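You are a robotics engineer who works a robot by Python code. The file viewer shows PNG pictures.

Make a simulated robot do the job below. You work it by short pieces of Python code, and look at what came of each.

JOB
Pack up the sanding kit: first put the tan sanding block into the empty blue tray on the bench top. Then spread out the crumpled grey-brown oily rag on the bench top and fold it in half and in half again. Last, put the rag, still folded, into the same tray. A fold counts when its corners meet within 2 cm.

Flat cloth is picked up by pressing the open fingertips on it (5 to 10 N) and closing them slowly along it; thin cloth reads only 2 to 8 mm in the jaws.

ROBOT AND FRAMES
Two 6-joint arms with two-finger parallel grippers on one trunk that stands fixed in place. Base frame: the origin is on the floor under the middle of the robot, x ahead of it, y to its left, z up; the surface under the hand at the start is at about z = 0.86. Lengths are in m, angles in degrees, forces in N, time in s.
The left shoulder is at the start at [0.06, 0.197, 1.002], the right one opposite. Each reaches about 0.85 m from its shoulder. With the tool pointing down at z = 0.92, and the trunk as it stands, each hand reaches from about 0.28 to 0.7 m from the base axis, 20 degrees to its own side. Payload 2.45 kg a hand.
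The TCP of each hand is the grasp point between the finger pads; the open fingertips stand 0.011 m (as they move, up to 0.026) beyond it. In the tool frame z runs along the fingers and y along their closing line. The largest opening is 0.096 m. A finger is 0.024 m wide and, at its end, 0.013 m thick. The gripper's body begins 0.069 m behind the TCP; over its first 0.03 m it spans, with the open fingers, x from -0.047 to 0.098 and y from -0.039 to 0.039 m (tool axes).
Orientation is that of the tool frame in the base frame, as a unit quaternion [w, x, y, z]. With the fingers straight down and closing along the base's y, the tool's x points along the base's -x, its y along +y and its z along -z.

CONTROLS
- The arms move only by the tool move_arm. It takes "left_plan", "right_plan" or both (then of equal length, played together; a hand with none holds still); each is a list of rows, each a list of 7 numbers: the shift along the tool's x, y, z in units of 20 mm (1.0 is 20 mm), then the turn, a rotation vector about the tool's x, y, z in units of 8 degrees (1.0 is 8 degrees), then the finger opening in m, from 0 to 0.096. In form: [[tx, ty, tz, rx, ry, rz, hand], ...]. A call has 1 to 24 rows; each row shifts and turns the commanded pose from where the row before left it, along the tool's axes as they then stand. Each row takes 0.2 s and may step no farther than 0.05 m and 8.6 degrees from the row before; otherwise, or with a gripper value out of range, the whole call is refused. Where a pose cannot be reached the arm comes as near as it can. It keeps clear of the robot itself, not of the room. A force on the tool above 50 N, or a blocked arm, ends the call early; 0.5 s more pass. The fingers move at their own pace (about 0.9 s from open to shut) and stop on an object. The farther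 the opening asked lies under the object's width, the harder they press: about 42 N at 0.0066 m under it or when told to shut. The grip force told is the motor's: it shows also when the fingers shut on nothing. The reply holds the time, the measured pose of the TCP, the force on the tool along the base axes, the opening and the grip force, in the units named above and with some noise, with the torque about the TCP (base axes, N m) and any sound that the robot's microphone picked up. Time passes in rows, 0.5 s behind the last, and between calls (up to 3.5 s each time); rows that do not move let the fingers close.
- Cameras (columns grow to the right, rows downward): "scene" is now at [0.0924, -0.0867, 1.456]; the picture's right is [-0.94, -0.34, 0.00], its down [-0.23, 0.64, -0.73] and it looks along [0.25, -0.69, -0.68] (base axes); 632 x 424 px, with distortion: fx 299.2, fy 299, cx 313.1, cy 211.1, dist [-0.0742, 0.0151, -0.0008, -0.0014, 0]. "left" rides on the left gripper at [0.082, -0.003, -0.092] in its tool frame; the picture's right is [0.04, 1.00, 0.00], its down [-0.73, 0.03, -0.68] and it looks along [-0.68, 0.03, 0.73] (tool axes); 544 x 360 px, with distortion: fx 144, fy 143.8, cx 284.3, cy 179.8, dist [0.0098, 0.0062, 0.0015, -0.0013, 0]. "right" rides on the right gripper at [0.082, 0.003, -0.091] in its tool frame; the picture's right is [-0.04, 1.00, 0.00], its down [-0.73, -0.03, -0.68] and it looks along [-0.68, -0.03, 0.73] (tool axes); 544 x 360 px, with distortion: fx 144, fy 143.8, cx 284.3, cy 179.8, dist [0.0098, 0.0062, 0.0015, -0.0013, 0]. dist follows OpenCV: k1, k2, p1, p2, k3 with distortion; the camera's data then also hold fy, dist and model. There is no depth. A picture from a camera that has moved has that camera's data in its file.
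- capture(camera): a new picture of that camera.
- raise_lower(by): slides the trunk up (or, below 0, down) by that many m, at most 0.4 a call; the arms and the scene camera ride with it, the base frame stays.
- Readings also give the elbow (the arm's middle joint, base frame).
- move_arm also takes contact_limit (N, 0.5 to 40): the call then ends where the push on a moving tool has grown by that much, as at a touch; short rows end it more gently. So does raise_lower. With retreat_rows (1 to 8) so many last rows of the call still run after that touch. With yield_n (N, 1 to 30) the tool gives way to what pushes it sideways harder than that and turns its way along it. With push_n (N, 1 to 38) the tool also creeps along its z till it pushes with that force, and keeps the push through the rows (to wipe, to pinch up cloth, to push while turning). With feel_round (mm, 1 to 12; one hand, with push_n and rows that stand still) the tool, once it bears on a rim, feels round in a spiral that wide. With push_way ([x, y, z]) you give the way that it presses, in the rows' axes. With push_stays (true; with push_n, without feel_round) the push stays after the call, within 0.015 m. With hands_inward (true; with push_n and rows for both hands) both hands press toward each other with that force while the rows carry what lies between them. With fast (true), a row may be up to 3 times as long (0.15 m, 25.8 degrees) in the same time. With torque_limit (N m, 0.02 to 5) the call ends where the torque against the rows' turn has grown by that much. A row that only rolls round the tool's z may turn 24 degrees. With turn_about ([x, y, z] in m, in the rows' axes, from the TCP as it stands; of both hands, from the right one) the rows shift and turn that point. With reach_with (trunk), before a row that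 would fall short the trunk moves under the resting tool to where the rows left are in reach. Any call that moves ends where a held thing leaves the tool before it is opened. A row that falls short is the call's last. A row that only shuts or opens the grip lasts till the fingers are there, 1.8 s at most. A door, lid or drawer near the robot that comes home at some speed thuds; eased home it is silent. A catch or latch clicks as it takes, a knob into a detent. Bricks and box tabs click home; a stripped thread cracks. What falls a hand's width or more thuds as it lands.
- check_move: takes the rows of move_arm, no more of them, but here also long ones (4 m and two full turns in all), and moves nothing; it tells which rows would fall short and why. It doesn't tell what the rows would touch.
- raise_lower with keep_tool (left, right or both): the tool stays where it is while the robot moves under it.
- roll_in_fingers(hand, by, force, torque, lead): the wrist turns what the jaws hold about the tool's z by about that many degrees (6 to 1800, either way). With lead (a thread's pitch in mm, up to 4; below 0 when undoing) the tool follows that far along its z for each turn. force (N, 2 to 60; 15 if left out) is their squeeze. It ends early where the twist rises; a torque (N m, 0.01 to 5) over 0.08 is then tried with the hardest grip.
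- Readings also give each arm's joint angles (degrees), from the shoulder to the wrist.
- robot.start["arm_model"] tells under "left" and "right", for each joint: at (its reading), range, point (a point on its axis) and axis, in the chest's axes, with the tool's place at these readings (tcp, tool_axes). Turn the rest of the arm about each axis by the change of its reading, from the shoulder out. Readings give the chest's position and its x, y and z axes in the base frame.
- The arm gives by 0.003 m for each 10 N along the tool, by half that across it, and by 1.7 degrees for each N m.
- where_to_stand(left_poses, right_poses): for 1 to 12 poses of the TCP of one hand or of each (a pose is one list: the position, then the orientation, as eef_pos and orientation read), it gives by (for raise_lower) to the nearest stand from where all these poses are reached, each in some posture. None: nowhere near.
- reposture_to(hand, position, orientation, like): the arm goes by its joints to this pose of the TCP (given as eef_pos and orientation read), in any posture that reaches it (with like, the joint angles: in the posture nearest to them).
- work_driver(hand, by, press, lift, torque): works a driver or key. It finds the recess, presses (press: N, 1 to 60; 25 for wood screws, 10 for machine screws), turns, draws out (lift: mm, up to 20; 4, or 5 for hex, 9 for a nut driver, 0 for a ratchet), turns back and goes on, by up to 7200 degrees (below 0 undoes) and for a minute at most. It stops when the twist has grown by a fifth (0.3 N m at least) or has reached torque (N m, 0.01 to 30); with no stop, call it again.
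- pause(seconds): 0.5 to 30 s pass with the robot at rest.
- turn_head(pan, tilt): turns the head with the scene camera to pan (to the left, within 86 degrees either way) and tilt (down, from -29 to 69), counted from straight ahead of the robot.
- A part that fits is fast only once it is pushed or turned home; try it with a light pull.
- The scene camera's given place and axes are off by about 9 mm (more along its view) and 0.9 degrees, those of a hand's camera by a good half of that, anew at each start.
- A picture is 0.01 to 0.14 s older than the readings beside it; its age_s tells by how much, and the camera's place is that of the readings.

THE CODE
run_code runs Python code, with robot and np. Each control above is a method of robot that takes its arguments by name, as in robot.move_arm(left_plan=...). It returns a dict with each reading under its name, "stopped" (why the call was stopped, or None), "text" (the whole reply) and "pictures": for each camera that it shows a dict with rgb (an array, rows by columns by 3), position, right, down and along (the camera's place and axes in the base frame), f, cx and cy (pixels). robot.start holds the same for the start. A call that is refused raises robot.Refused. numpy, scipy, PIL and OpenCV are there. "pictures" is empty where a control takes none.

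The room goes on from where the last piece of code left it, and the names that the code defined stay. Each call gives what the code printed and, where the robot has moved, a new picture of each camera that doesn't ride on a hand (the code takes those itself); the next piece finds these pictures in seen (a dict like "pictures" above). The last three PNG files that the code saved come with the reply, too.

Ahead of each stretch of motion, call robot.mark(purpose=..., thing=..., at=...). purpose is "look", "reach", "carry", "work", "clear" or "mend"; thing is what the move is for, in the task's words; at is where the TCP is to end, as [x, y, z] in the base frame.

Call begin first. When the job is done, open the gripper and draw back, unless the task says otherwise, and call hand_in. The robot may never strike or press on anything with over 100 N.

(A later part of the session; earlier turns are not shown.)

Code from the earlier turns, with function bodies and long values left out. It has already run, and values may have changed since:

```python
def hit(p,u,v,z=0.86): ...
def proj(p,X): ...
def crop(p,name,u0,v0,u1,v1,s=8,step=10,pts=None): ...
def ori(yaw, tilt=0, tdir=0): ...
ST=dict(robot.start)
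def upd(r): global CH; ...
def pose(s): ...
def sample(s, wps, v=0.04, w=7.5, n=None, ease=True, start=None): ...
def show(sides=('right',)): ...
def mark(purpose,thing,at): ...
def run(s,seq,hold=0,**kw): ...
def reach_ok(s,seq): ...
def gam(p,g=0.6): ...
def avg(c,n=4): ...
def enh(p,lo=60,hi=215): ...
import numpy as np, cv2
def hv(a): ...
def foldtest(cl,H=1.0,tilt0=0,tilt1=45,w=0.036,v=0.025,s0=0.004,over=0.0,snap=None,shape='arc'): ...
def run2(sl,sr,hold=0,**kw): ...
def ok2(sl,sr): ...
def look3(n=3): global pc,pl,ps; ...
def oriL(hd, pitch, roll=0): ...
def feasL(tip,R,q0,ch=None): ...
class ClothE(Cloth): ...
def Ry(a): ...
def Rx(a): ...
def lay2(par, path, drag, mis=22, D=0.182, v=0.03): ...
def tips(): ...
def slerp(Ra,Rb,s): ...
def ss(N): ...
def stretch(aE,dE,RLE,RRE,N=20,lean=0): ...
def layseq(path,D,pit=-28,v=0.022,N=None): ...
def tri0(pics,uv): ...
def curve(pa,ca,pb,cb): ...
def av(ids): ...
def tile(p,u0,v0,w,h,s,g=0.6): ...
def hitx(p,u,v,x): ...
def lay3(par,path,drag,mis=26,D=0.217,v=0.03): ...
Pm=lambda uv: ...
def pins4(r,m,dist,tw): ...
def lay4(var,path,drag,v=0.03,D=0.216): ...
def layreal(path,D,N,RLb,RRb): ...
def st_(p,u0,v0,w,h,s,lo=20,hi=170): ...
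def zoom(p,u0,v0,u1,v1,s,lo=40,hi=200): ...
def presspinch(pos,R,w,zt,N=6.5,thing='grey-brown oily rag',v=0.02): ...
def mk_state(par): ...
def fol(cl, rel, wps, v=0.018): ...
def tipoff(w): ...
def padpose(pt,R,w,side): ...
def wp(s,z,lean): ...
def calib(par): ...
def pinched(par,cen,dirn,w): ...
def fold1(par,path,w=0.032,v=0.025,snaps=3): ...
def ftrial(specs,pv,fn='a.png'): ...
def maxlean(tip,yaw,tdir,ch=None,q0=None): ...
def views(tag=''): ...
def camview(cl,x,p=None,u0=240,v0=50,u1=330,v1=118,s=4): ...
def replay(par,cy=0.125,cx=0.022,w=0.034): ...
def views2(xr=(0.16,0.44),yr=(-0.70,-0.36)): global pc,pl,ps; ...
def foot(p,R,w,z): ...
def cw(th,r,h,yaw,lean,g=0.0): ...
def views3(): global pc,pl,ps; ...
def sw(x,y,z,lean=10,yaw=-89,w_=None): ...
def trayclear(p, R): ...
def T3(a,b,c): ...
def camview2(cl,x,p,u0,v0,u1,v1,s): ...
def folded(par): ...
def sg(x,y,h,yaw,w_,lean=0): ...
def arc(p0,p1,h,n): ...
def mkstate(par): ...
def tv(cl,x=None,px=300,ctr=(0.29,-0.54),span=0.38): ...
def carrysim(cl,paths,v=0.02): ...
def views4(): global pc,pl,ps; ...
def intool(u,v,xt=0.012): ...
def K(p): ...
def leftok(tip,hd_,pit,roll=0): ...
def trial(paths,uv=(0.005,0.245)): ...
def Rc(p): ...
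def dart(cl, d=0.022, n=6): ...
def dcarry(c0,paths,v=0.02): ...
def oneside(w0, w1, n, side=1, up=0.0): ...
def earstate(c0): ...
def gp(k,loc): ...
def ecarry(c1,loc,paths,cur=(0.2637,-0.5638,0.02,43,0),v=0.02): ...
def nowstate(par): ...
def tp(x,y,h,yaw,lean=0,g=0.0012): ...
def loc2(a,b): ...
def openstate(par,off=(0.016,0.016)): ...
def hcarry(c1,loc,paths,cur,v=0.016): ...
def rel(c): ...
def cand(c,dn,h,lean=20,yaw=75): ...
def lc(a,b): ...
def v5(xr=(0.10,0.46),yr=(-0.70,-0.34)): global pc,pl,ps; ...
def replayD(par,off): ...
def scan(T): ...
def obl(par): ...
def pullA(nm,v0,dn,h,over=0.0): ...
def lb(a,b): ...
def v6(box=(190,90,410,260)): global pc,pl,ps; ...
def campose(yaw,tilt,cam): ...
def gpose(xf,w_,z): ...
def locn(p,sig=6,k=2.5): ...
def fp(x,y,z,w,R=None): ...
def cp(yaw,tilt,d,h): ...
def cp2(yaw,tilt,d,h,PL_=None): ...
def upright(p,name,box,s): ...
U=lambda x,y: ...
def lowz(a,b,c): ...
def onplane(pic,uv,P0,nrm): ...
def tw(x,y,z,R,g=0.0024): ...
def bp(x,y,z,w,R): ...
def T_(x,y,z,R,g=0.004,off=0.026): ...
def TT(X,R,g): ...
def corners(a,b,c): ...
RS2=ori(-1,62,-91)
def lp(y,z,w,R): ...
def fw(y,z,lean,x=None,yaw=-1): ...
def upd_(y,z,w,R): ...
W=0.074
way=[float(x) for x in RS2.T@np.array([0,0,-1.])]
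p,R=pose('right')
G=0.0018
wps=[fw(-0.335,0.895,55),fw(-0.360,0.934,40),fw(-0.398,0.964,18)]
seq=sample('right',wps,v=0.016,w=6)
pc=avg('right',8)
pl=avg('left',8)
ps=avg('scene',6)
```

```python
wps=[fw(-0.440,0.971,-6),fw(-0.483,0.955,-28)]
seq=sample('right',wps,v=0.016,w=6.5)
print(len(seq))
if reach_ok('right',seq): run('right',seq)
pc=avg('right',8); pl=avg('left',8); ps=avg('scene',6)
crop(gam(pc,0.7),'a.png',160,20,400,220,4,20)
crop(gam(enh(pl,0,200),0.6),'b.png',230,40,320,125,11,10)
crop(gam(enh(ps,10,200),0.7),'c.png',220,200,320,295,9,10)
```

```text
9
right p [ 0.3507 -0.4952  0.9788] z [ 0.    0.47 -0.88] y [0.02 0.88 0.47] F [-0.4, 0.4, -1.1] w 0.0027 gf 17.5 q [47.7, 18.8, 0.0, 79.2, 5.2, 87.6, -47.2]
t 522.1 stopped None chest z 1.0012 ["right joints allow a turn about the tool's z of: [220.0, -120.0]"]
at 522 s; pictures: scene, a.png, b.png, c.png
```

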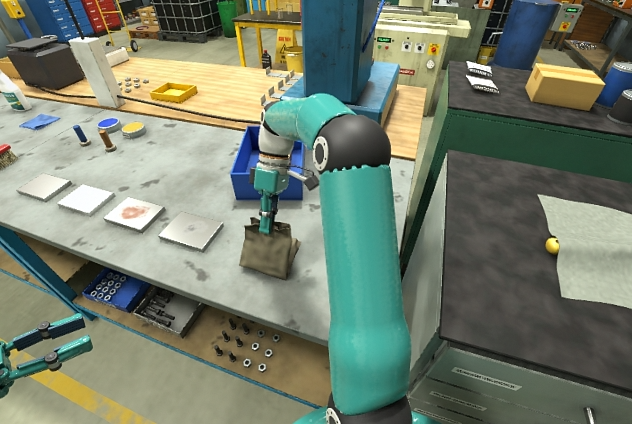

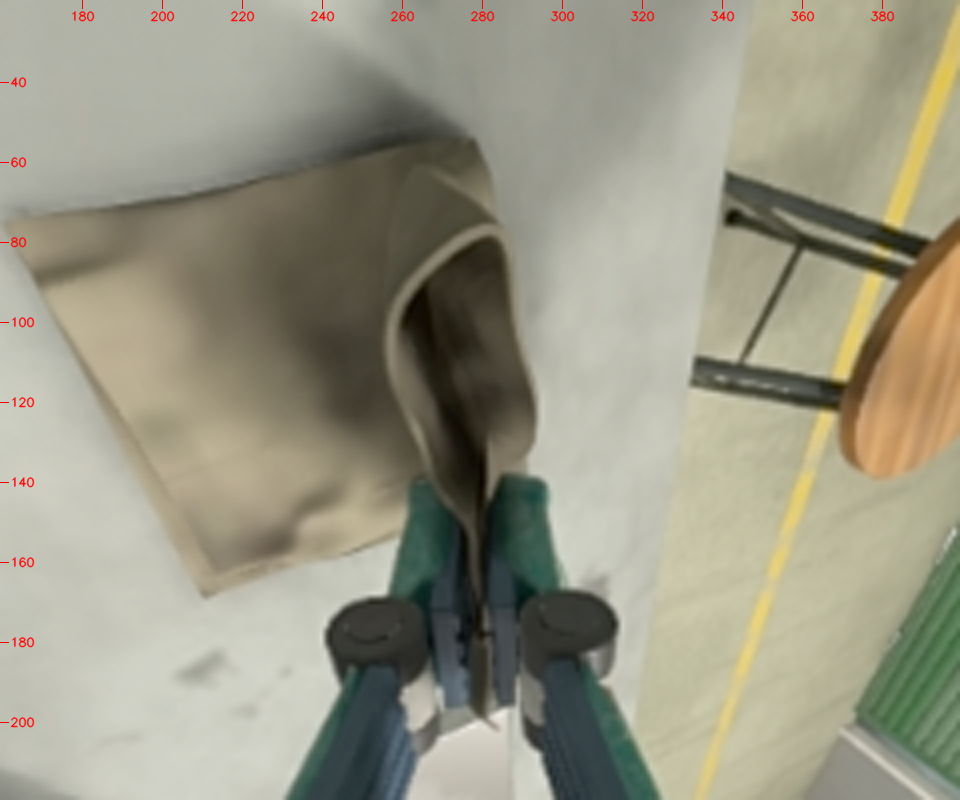

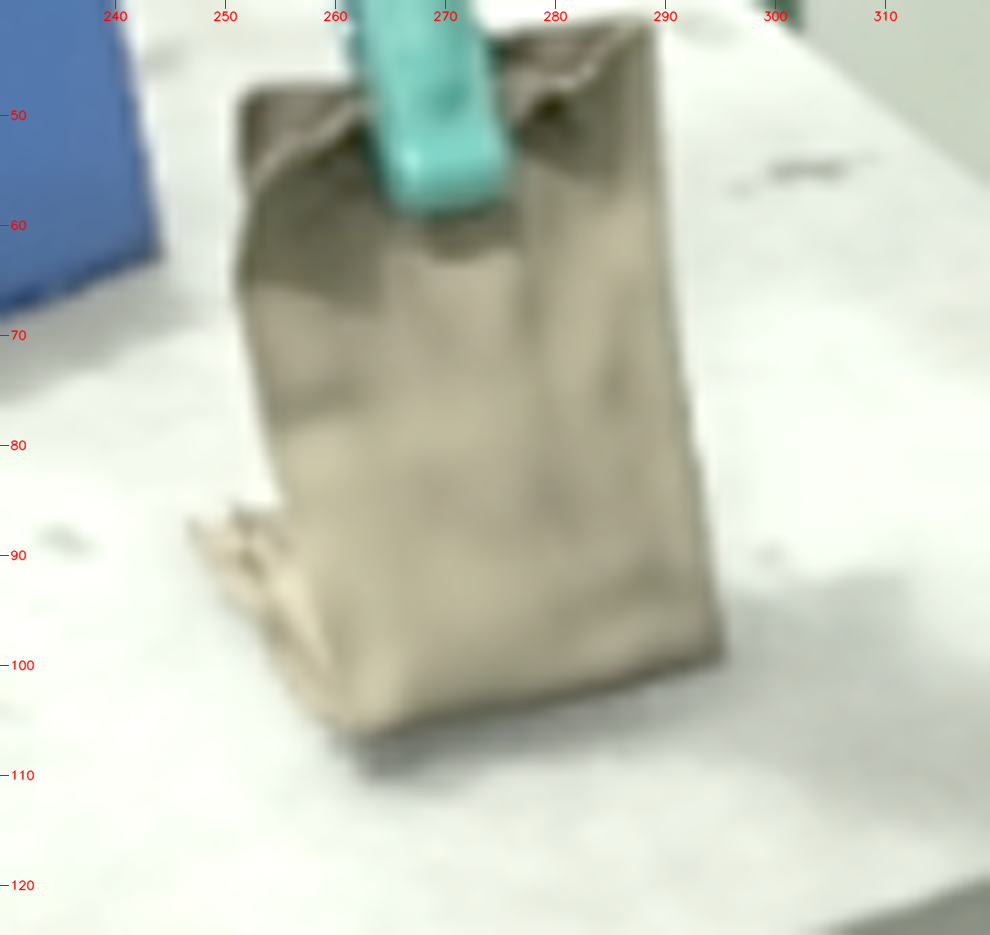

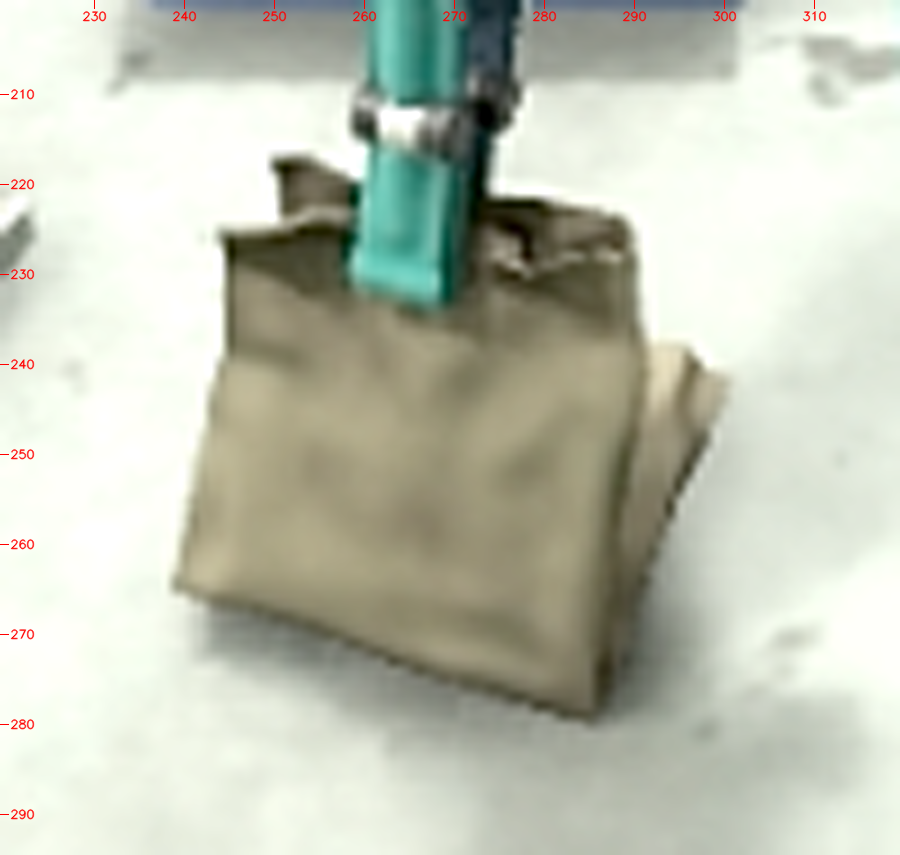

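```python
print('D',T3(None,(249.6,217),(251.5,48.5)),T3((283,202),(249.6,217),(251.5,48.5)))
print('C',T3(None,(244,225.3),(252.5,57)))
print('K1',T3((282,76),(289.5,225),(288.5,41.5)))
print('B',T3((211,169),None,(246.5,86.5)),hit(pc,211,169,0.861).round(4))
print('A',T3((214,163),None,(250.5,85.5)),hit(pc,214,163,0.866).round(4))
print('K2',T3((160.5,75.5),(300.7,241.5),None))
print('J free',T3(None,(239,264.5),(261,106)),'J crease',T3((277,54),(286,279.5),(295.5,99)))
p,R=pose('right'); print('pad',(p+R[:,2]*0.026).round(4))
crop(gam(pc,0.7),'a.png',190,125,300,215,10,10)
```

```text
D ([0.393, -0.492, 0.976], np.float64(0.0013)) ([0.393, -0.493, 0.976], np.float64(0.0014))
C ([0.399, -0.473, 0.967], np.float64(0.0022))
K1 ([0.295, -0.491, 0.981], np.float64(0.0018))
B ([0.405, -0.55, 0.866], np.float64(0.002)) [ 0.4063 -0.5495  0.861 ]
A ([0.394, -0.543, 0.871], np.float64(0.0015)) [ 0.3956 -0.5421  0.866 ]
K2 ([0.297, -0.551, 0.861], np.float64(0.0009))
J free ([0.407, -0.43, 0.873], np.float64(0.0024)) J crease ([0.29, -0.435, 0.862], np.float64(0.0032))
pad [ 0.3508 -0.4831  0.9558]
at 522 s; pictures: a.png
```

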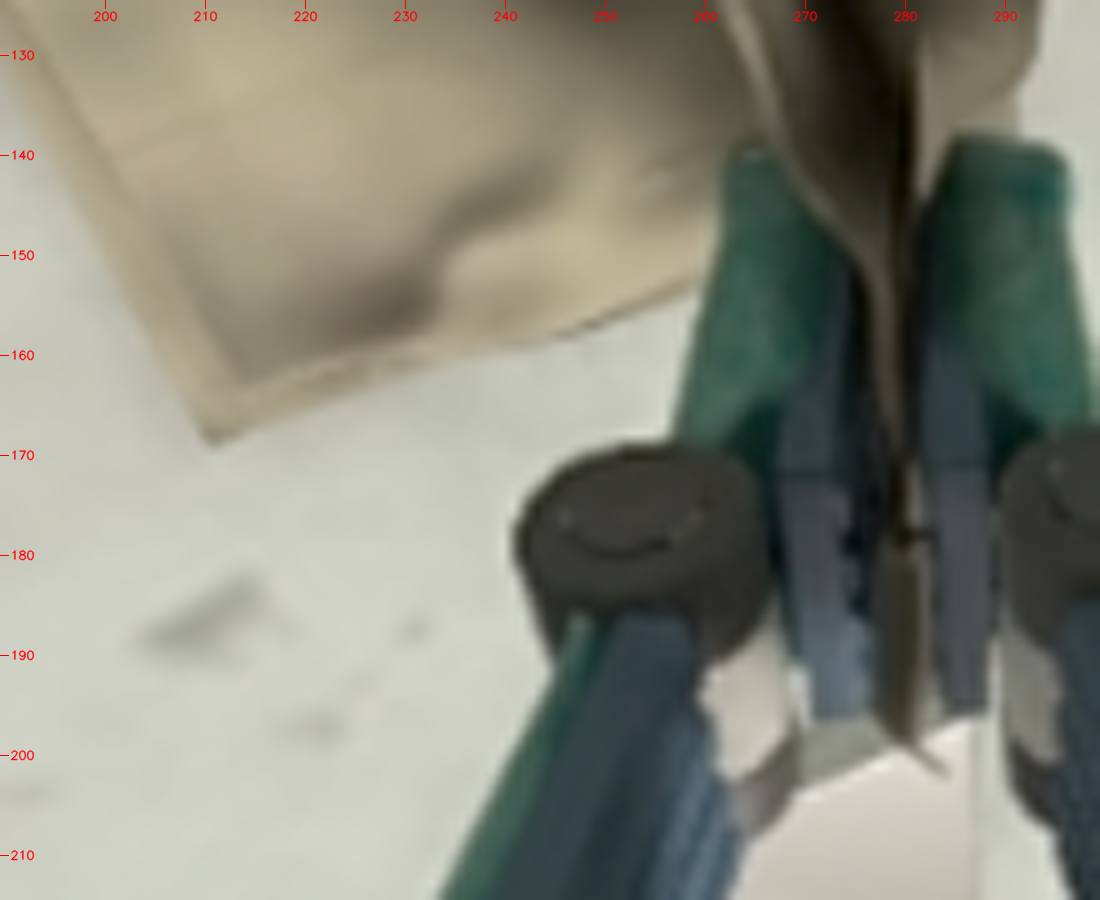

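```python
wps=[fw(-0.511,0.923,-36,0.351),fw(-0.526,0.890,-40,0.351)]
seq=sample('right',wps,v=0.012,w=5)
print(len(seq))
if reach_ok('right',seq): run('right',seq)
pc=avg('right',8); pl=avg('left',8); ps=avg('scene',6)
crop(gam(pc,0.7),'a.png',180,50,400,230,5,20)
crop(gam(enh(pl,0,200),0.6),'b.png',232,60,305,115,14,10)
crop(gam(enh(ps,10,200),0.7),'c.png',228,210,312,290,11,10)
```

```text
9
right p [ 0.3505 -0.5414  0.9094] z [ 0.01  0.64 -0.77] y [0.01 0.77 0.64] F [0.6, 0.5, -0.3] w 0.0027 gf 16.8 q [56.2, 37.0, 0.0, 61.0, 11.5, 98.0, -55.3]
t 524.4 stopped None chest z 1.0012 ["right joints allow a turn about the tool's z of: [220.0, -110.0]"]
at 525 s; pictures: scene, a.png, b.png, c.png
```

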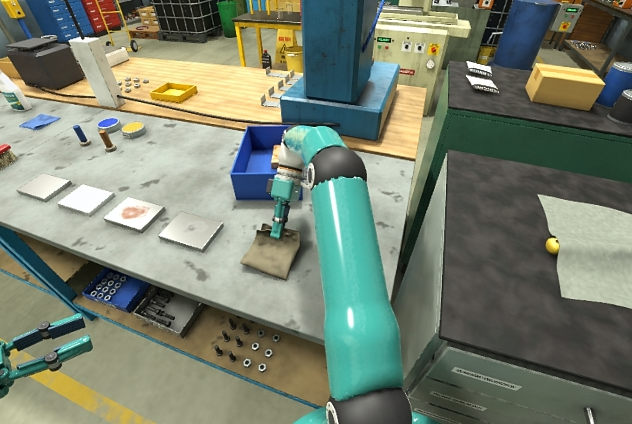

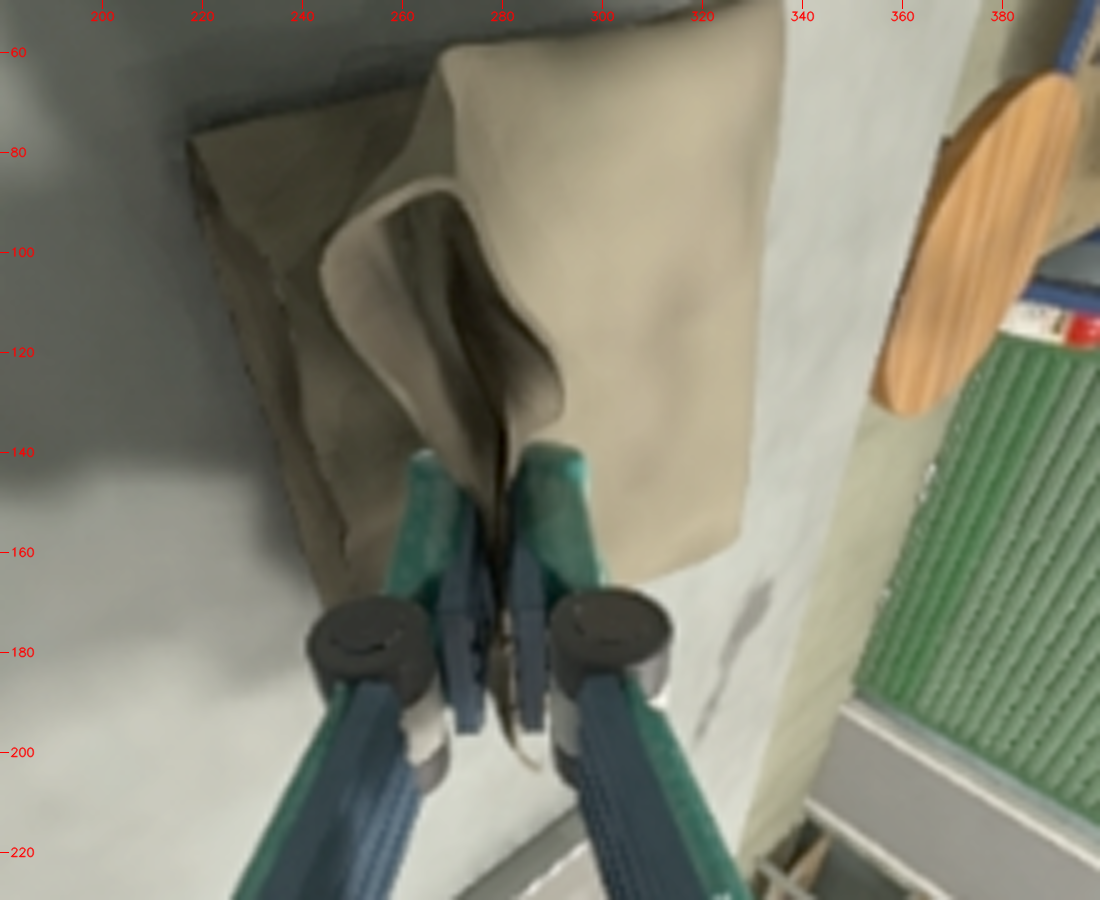

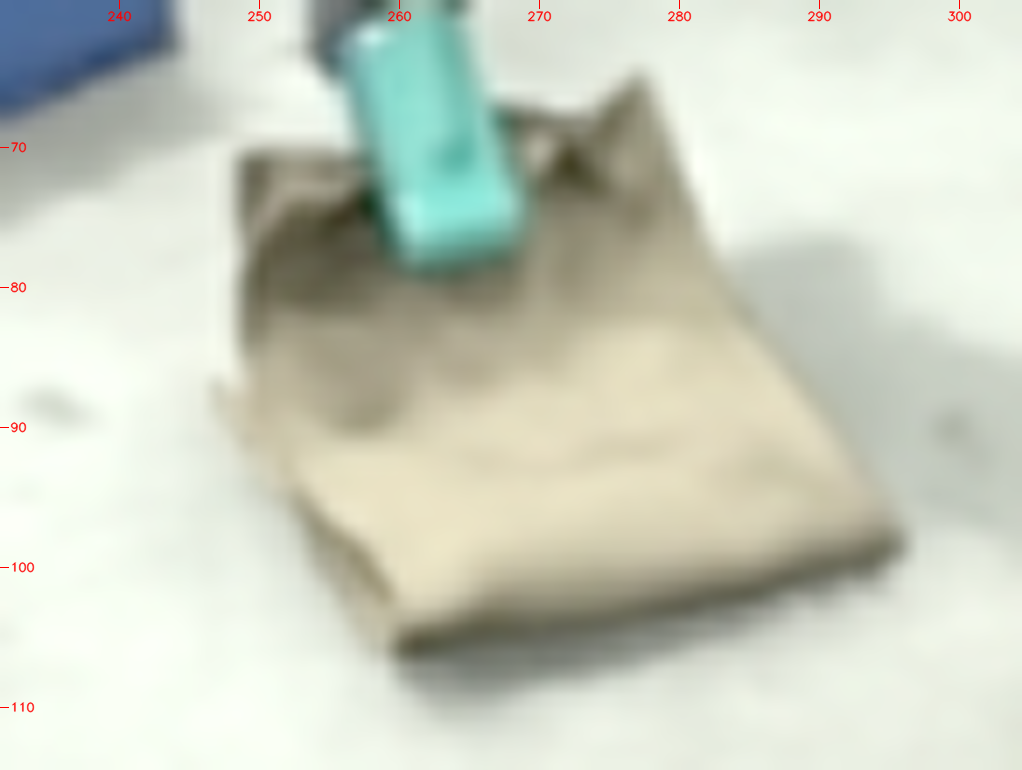

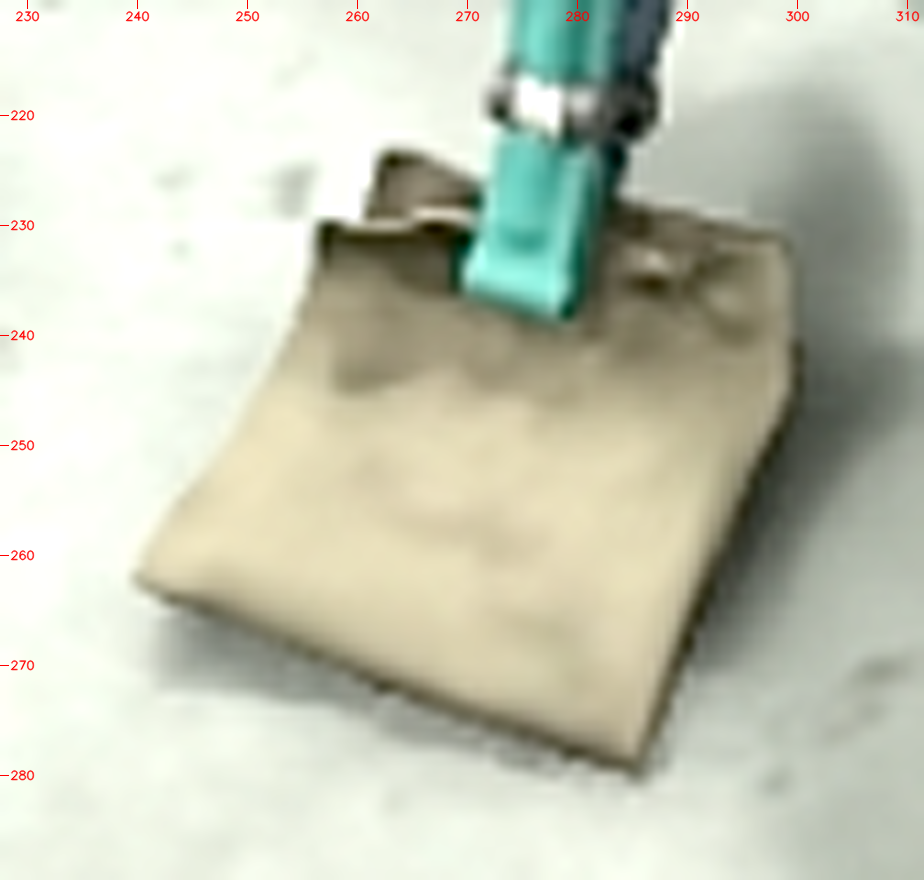

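```python
print('D',T3((288,204),(262.3,223.3),(248.6,70.5)))
print('C',T3(None,(256.3,229.8),(249.5,77.5)))
print('K1',T3((268,85.5),(299,232),(277.5,64.5)))
print('B',hit(pl,246.5,86.5,0.864).round(4))
print('K2',hit(pc,217,77,0.861).round(4))
print('J free',T3((327,158),(239.7,262),(259.5,104)),'J crease',T3((336,48),(286,279.5),(296.5,98)))
p,R=pose('right'); print('pad',(p+R[:,2]*0.026).round(4))
for uv_s,uv_l in [((255,238),(249,84)),((250,249),(250.5,90))]: print(T3(None,uv_s,uv_l))
```

```text
D ([0.394, -0.537, 0.913], np.float64(0.0028))
C ([0.401, -0.519, 0.905], np.float64(0.0018))
K1 ([0.298, -0.543, 0.91], np.float64(0.0034))
B [ 0.405  -0.5568  0.864 ]
K2 [ 0.2977 -0.548   0.861 ]
J free ([0.408, -0.433, 0.879], np.float64(0.004)) J crease ([0.289, -0.432, 0.867], np.float64(0.0034))
pad [ 0.3507 -0.5248  0.8894]
([0.405, -0.51, 0.888], np.float64(0.0066))
([0.407, -0.483, 0.882], np.float64(0.0114))
at 525 s; pictures: none, as the robot has not moved
```

```python
def npad(y,z,w,lean,x=0.351):
    R=ori(-1,lean,89); return (padpose([x,y,z],R,w,1),R,w)
seq=[npad(-0.5262,0.8865,G,40),npad(-0.527,0.888,0.009,40),npad(-0.529,0.891,0.016,40),npad(-0.536,0.8925,0.020,39),npad(-0.546,0.8935,0.022,37),npad(-0.556,0.897,0.023,35),npad(-0.563,0.908,0.024,31),npad(-0.564,0.922,0.026,27)]
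print([round(float(lowz(*x)),4) for x in seq])
mark('clear','grey-brown oily rag',seq[-1][0])
if reach_ok('right',seq): run('right',seq)
pc=avg('right',8); pl=avg('left',8); ps=avg('scene',6)
crop(gam(pc,0.7),'a.png',220,30,420,200,5,20)
crop(gam(enh(pl,0,200),0.6),'b.png',232,60,305,115,14,10)
crop(gam(enh(ps,10,200),0.7),'c.png',228,210,312,290,11,10)
```

```text
[0.877, 0.8739, 0.8724, 0.8717, 0.8724, 0.8764, 0.8889, 0.9043]
right p [ 0.3528 -0.5867  0.9367] z [ 0.01  0.46 -0.89] y [0.01 0.89 0.46] F [-0.6, -0.2, -0.2] w 0.0267 gf 0.1 q [55.2, 35.0, 0.0, 53.9, 4.7, 96.7, -54.1]
t 526.6 stopped None chest z 1.0012 ["right joints allow a turn about the tool's z of: [220.0, -110.0]"]
at 527 s; pictures: scene, a.png, b.png, c.png
```

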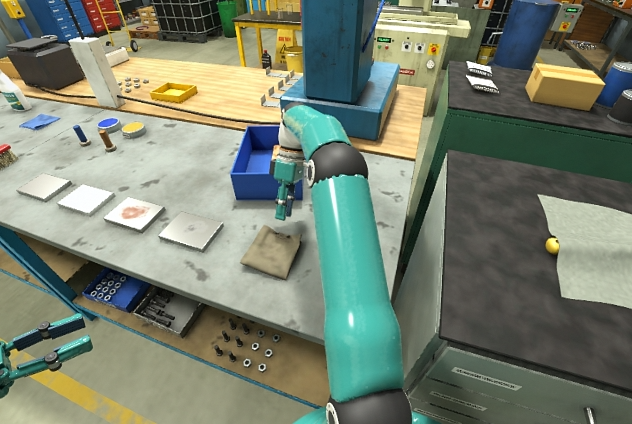

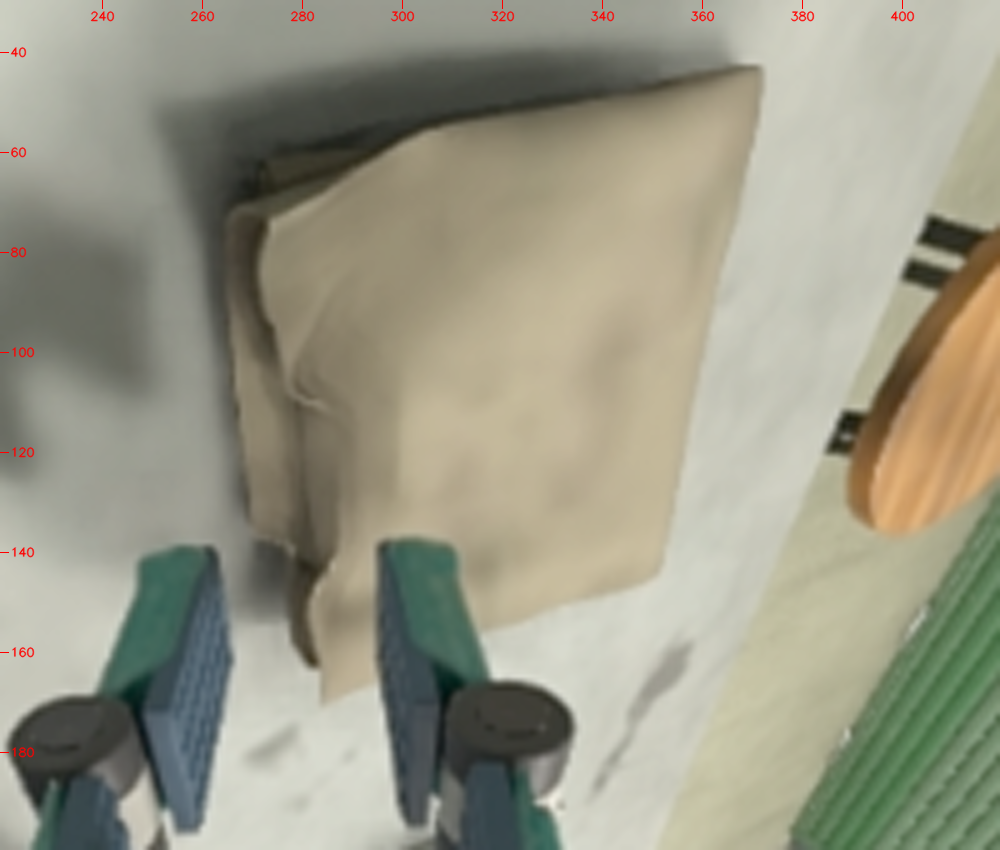

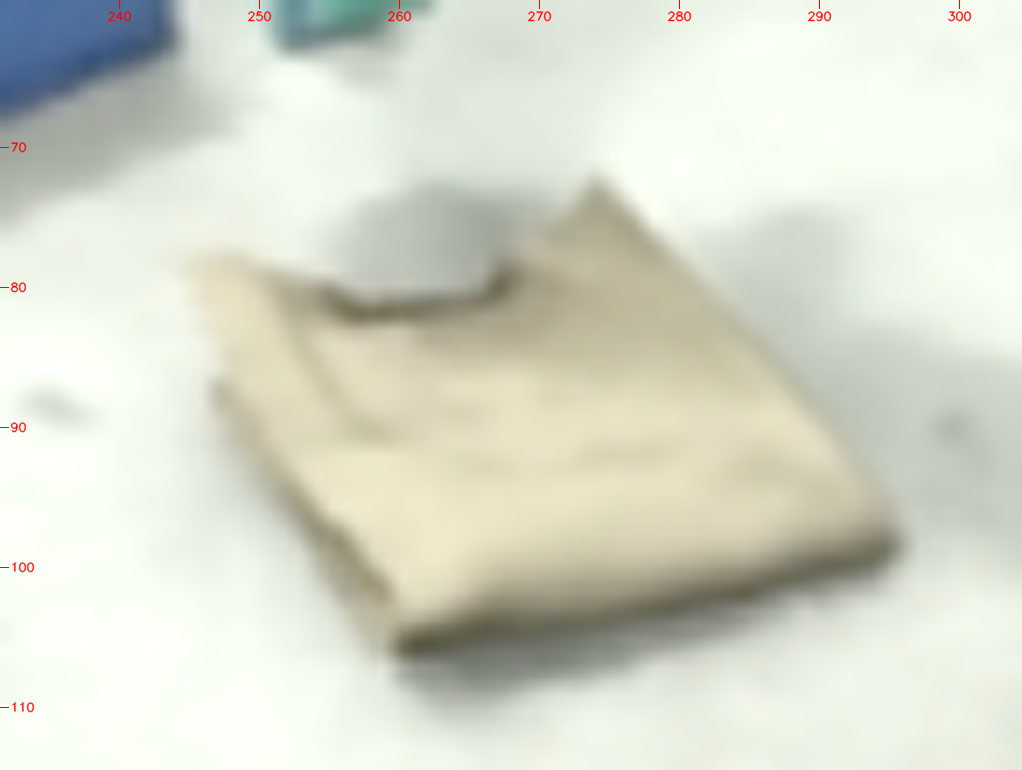

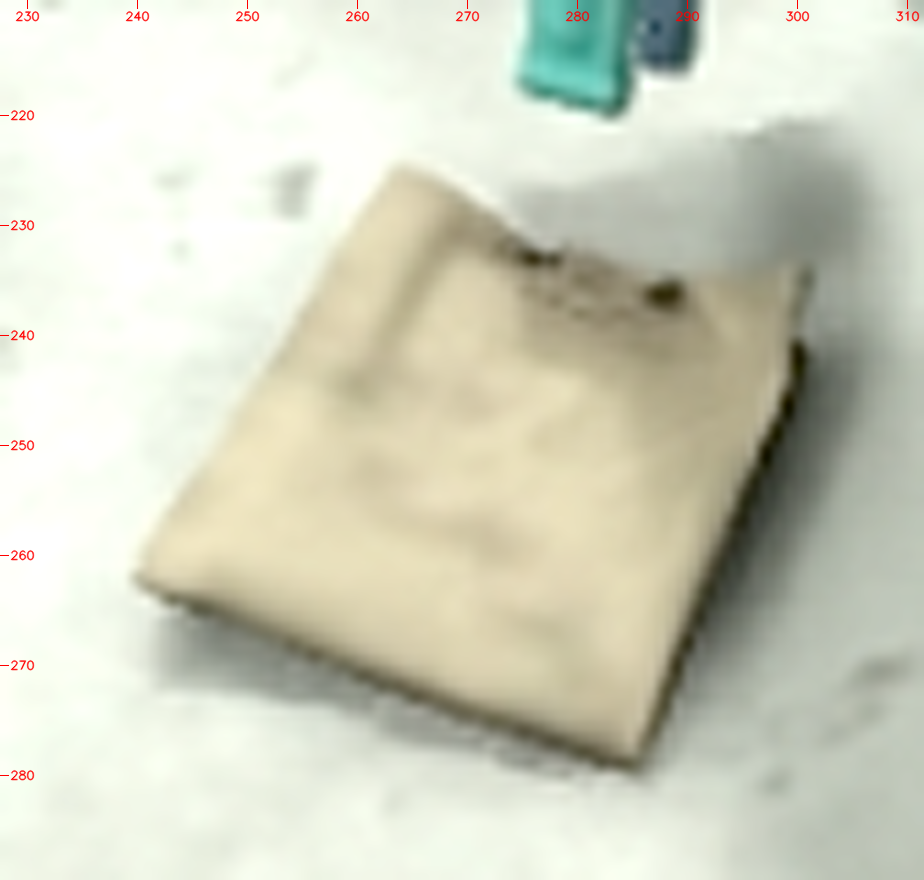

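```python
pc=avg('right',20)
print('C',T3((284,170),(263.7,224.2),(244.8,78)))
print('D',T3((283,163),None,(247.5,77.5)))
print('K1',T3((267,72),(300.5,233.5),(274.3,72)))
print('B',hit(pl,246.5,86.5,0.864).round(4), proj(pc,[[0.406,-0.550,0.862],[0.395,-0.543,0.868]]).round(1))
crop(gam(pc,0.6),'a.png',255,90,325,180,11,10)
```

```text
C ([0.403, -0.558, 0.885], np.float64(0.0029))
D ([0.394, -0.559, 0.885], np.float64(0.0027))
K1 ([0.301, -0.564, 0.881], np.float64(0.0029))
B [ 0.4051 -0.5567  0.864 ] [[281.4 161.4]
 [287.4 155.5]]
at 527 s; pictures: a.png
```

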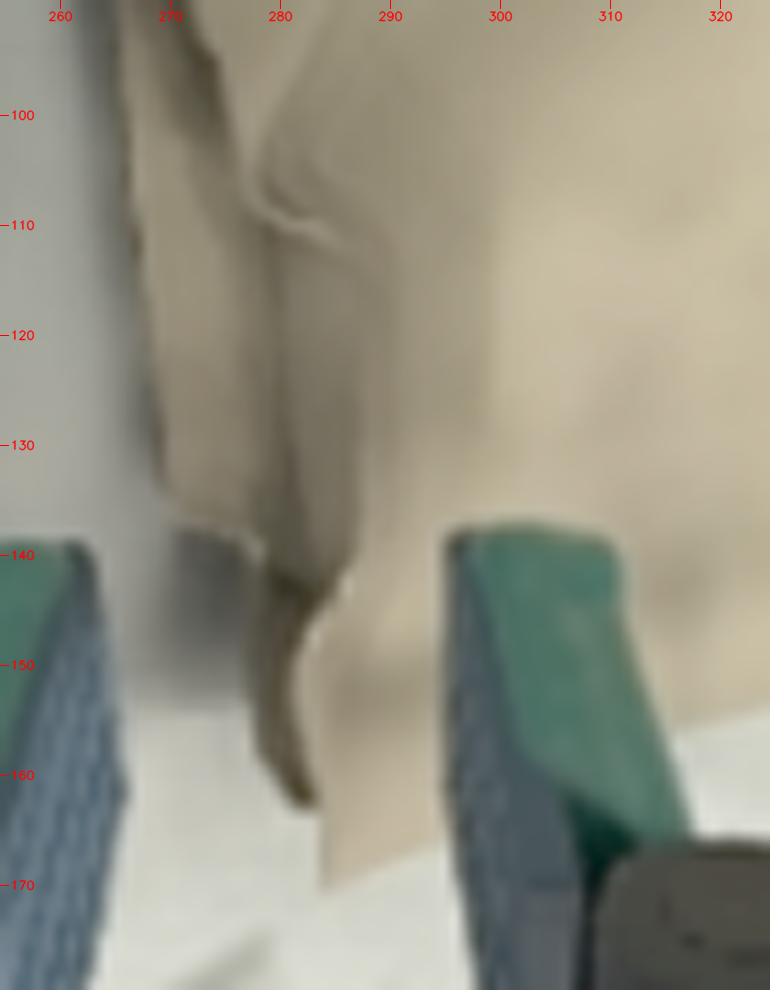

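```python
print('lip K side',T3((284,111),(288.5,236),(267.5,79.5)))
print('lip C side',T3((286,142),(276,233),(257,81.5)))
for z in (0.870,0.876,0.882):
    print(z,[hit(pc,*uv,z)[:2].round(4).tolist() for uv in [(279,125),(287,125),(268,120),(270,135),(278,139)]])
```

```text
lip K side ([0.332, -0.549, 0.874], np.float64(0.0038))
lip C side ([0.368, -0.549, 0.874], np.float64(0.0047))
0.87 [[0.3498, -0.5531], [0.3522, -0.543], [0.3416, -0.5654], [0.3584, -0.5653], [0.366, -0.5558]]
0.876 [[0.3471, -0.5559], [0.3494, -0.5462], [0.3392, -0.5677], [0.3554, -0.5675], [0.3627, -0.5585]]
0.882 [[0.3444, -0.5587], [0.3466, -0.5494], [0.3368, -0.5699], [0.3523, -0.5698], [0.3593, -0.5611]]
at 527 s; pictures: none, as the robot has not moved
```

```python
pc1=pc
def fpad(y,z,w,lean,x=0.351):
    R=ori(-1,lean,89); return (padpose([x,y,z],R,w,-1),R,w)
wps=[fpad(-0.584,0.892,0.034,25),fpad(-0.580,0.872,0.044,22)]
seq=sample('right',wps,v=0.012)
mark('mend','grey-brown oily rag',fpad(-0.55,0.876,0.003,30)[0])
if reach_ok('right',seq): run('right',seq)
pc=avg('right',16); pl=avg('left',8); ps=avg('scene',6)
crop(gam(pc,0.6),'a.png',230,50,350,200,7,10)
crop(gam(pc1,0.6),'b.png',230,50,350,200,7,10)
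```

```text
right p [ 0.349  -0.5695  0.9052] z [ 0.01  0.38 -0.92] y [0.02 0.92 0.38] F [-0.2, -0.2, -0.1] w 0.0437 gf 0.1 q [53.7, 30.2, 0.0, 69.6, 1.6, 81.9, -53.1]
t 528.4 stopped None chest z 1.0012 ["right joints allow a turn about the tool's z of: [220.0, -120.0]"]
at 528 s; pictures: scene, a.png, b.png
```

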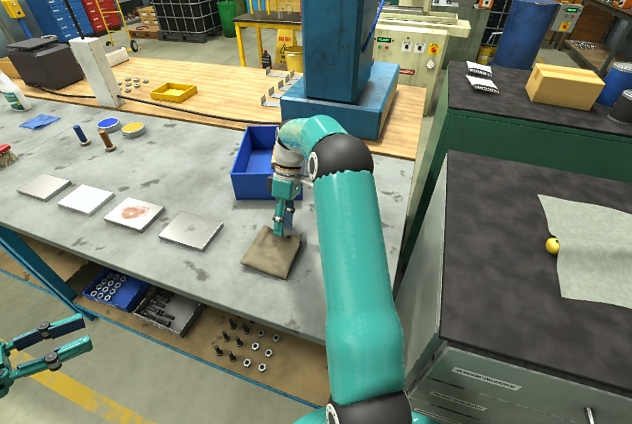

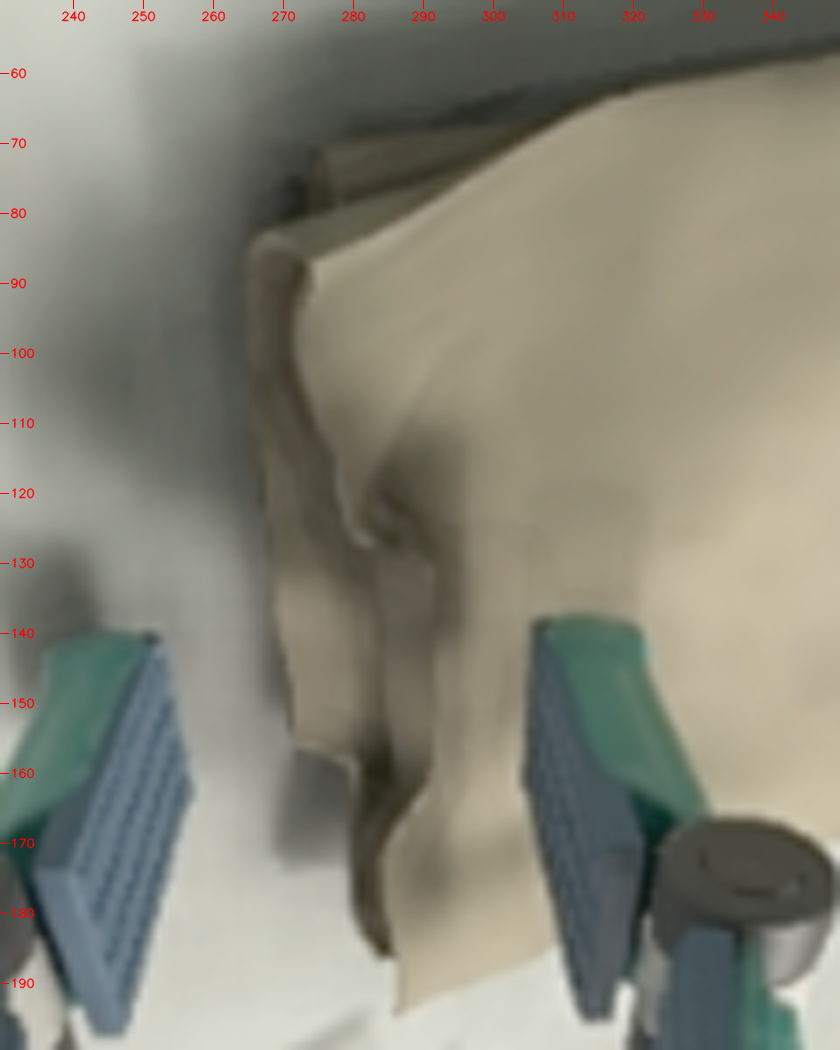

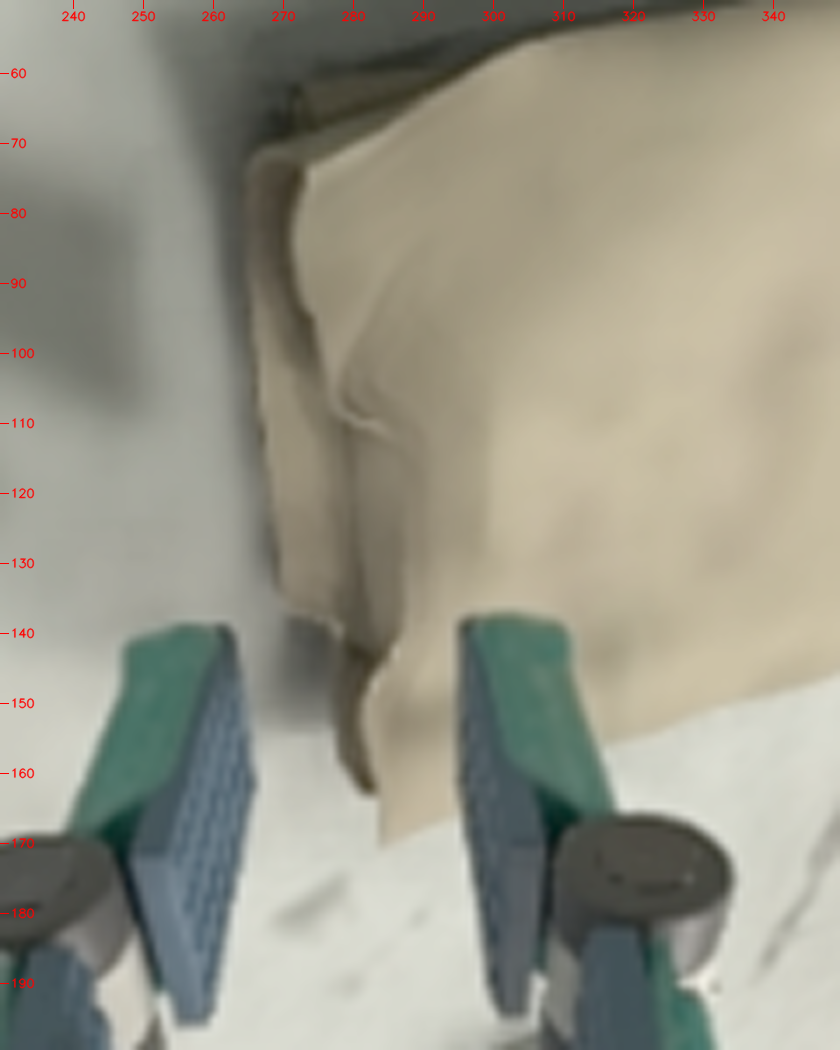

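```python
for nm,a,b in [('inner kink',(271.5,156),(269.7,135.5)),('inner2',(280,159),(278,139)),('C',(286.2,194.5),(283.8,170.3)),('dark',(285,186),(282.5,163)),('lipK',(282,127.5),(280,109.5)),('lipC',(291,163),(286.5,141.5)),('K1 low',(267,83.5),(267,71)),('K1 top',(274,87),(273.5,73.5)),('K2',(275.5,70.5),(271.5,62))]:
    X,e=tri0([pc,pc1],[a,b]); print(nm,X.round(4),round(e,4))
```

```text
inner kink [ 0.3605 -0.5645  0.8669] 0.0001
inner2 [ 0.3665 -0.5558  0.8682] 0.0008
C [ 0.405  -0.5572  0.8822] 0.0004
dark [ 0.3969 -0.5559  0.8769] 0.0004
lipK [ 0.3304 -0.5554  0.8785] 0.0008
lipC [ 0.3697 -0.5472  0.8747] 0.0002
K1 low [ 0.2997 -0.5645  0.8794] 0.0
K1 top [ 0.3006 -0.5632  0.8887] 0.0002
K2 [ 0.2959 -0.5509  0.8592] 0.0
at 528 s; pictures: none, as the robot has not moved
```

```python
W=0.044
s1=sample('right',[npad(-0.536,0.886,W,10,0.352),npad(-0.535,0.873,W,0,0.352)],v=0.012)
s2=sample('right',[npad(-0.538,0.869,W,0,0.352),npad(-0.548,0.8688,W,0,0.352),npad(-0.554,0.872,W,0,0.352),npad(-0.561,0.8725,W,0,0.352),npad(-0.568,0.868,W,0,0.352)],v=0.005,start=s1[-1][:2],ease=False)
s3=sample('right',[npad(-0.568,0.884,W,2,0.352),npad(-0.560,0.895,W,5,0.352)],v=0.012,start=s2[-1][:2],ease=False)
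seq=s1+s2+s3
print([round(float(lowz(*x)),4) for x in seq])
mark('mend','grey-brown oily rag',s2[-1][0])
if reach_ok('right',seq): run('right',seq)
pc=avg('right',16); pl=avg('left',8); ps=avg('scene',6)
crop(gam(pc,0.6),'a.png',250,50,370,200,7,10)
crop(gam(enh(pl,0,200),0.6),'b.png',232,60,305,115,14,10)
crop(gam(enh(ps,10,200),0.7),'c.png',228,210,312,290,11,10)
```

```text
[0.8716, 0.8747, 0.8765, 0.8743, 0.873, 0.869, 0.8689, 0.8688, 0.8704, 0.8722, 0.8725, 0.8714, 0.868, 0.8767, 0.8841, 0.89]
right p [ 0.3516 -0.5835  0.9144] z [ 0.    0.08 -1.  ] y [0.02 1.   0.08] F [-0.5, 0.0, 0.0] w 0.0437 gf 0.1 q [48.9, 21.7, 0.0, 81.9, -11.1, 65.0, -44.0]
t 532.1 stopped None chest z 1.0012 ["right joints allow a turn about the tool's z of: [210.0, -120.0]"]
at 532 s; pictures: scene, a.png, b.png, c.png
```

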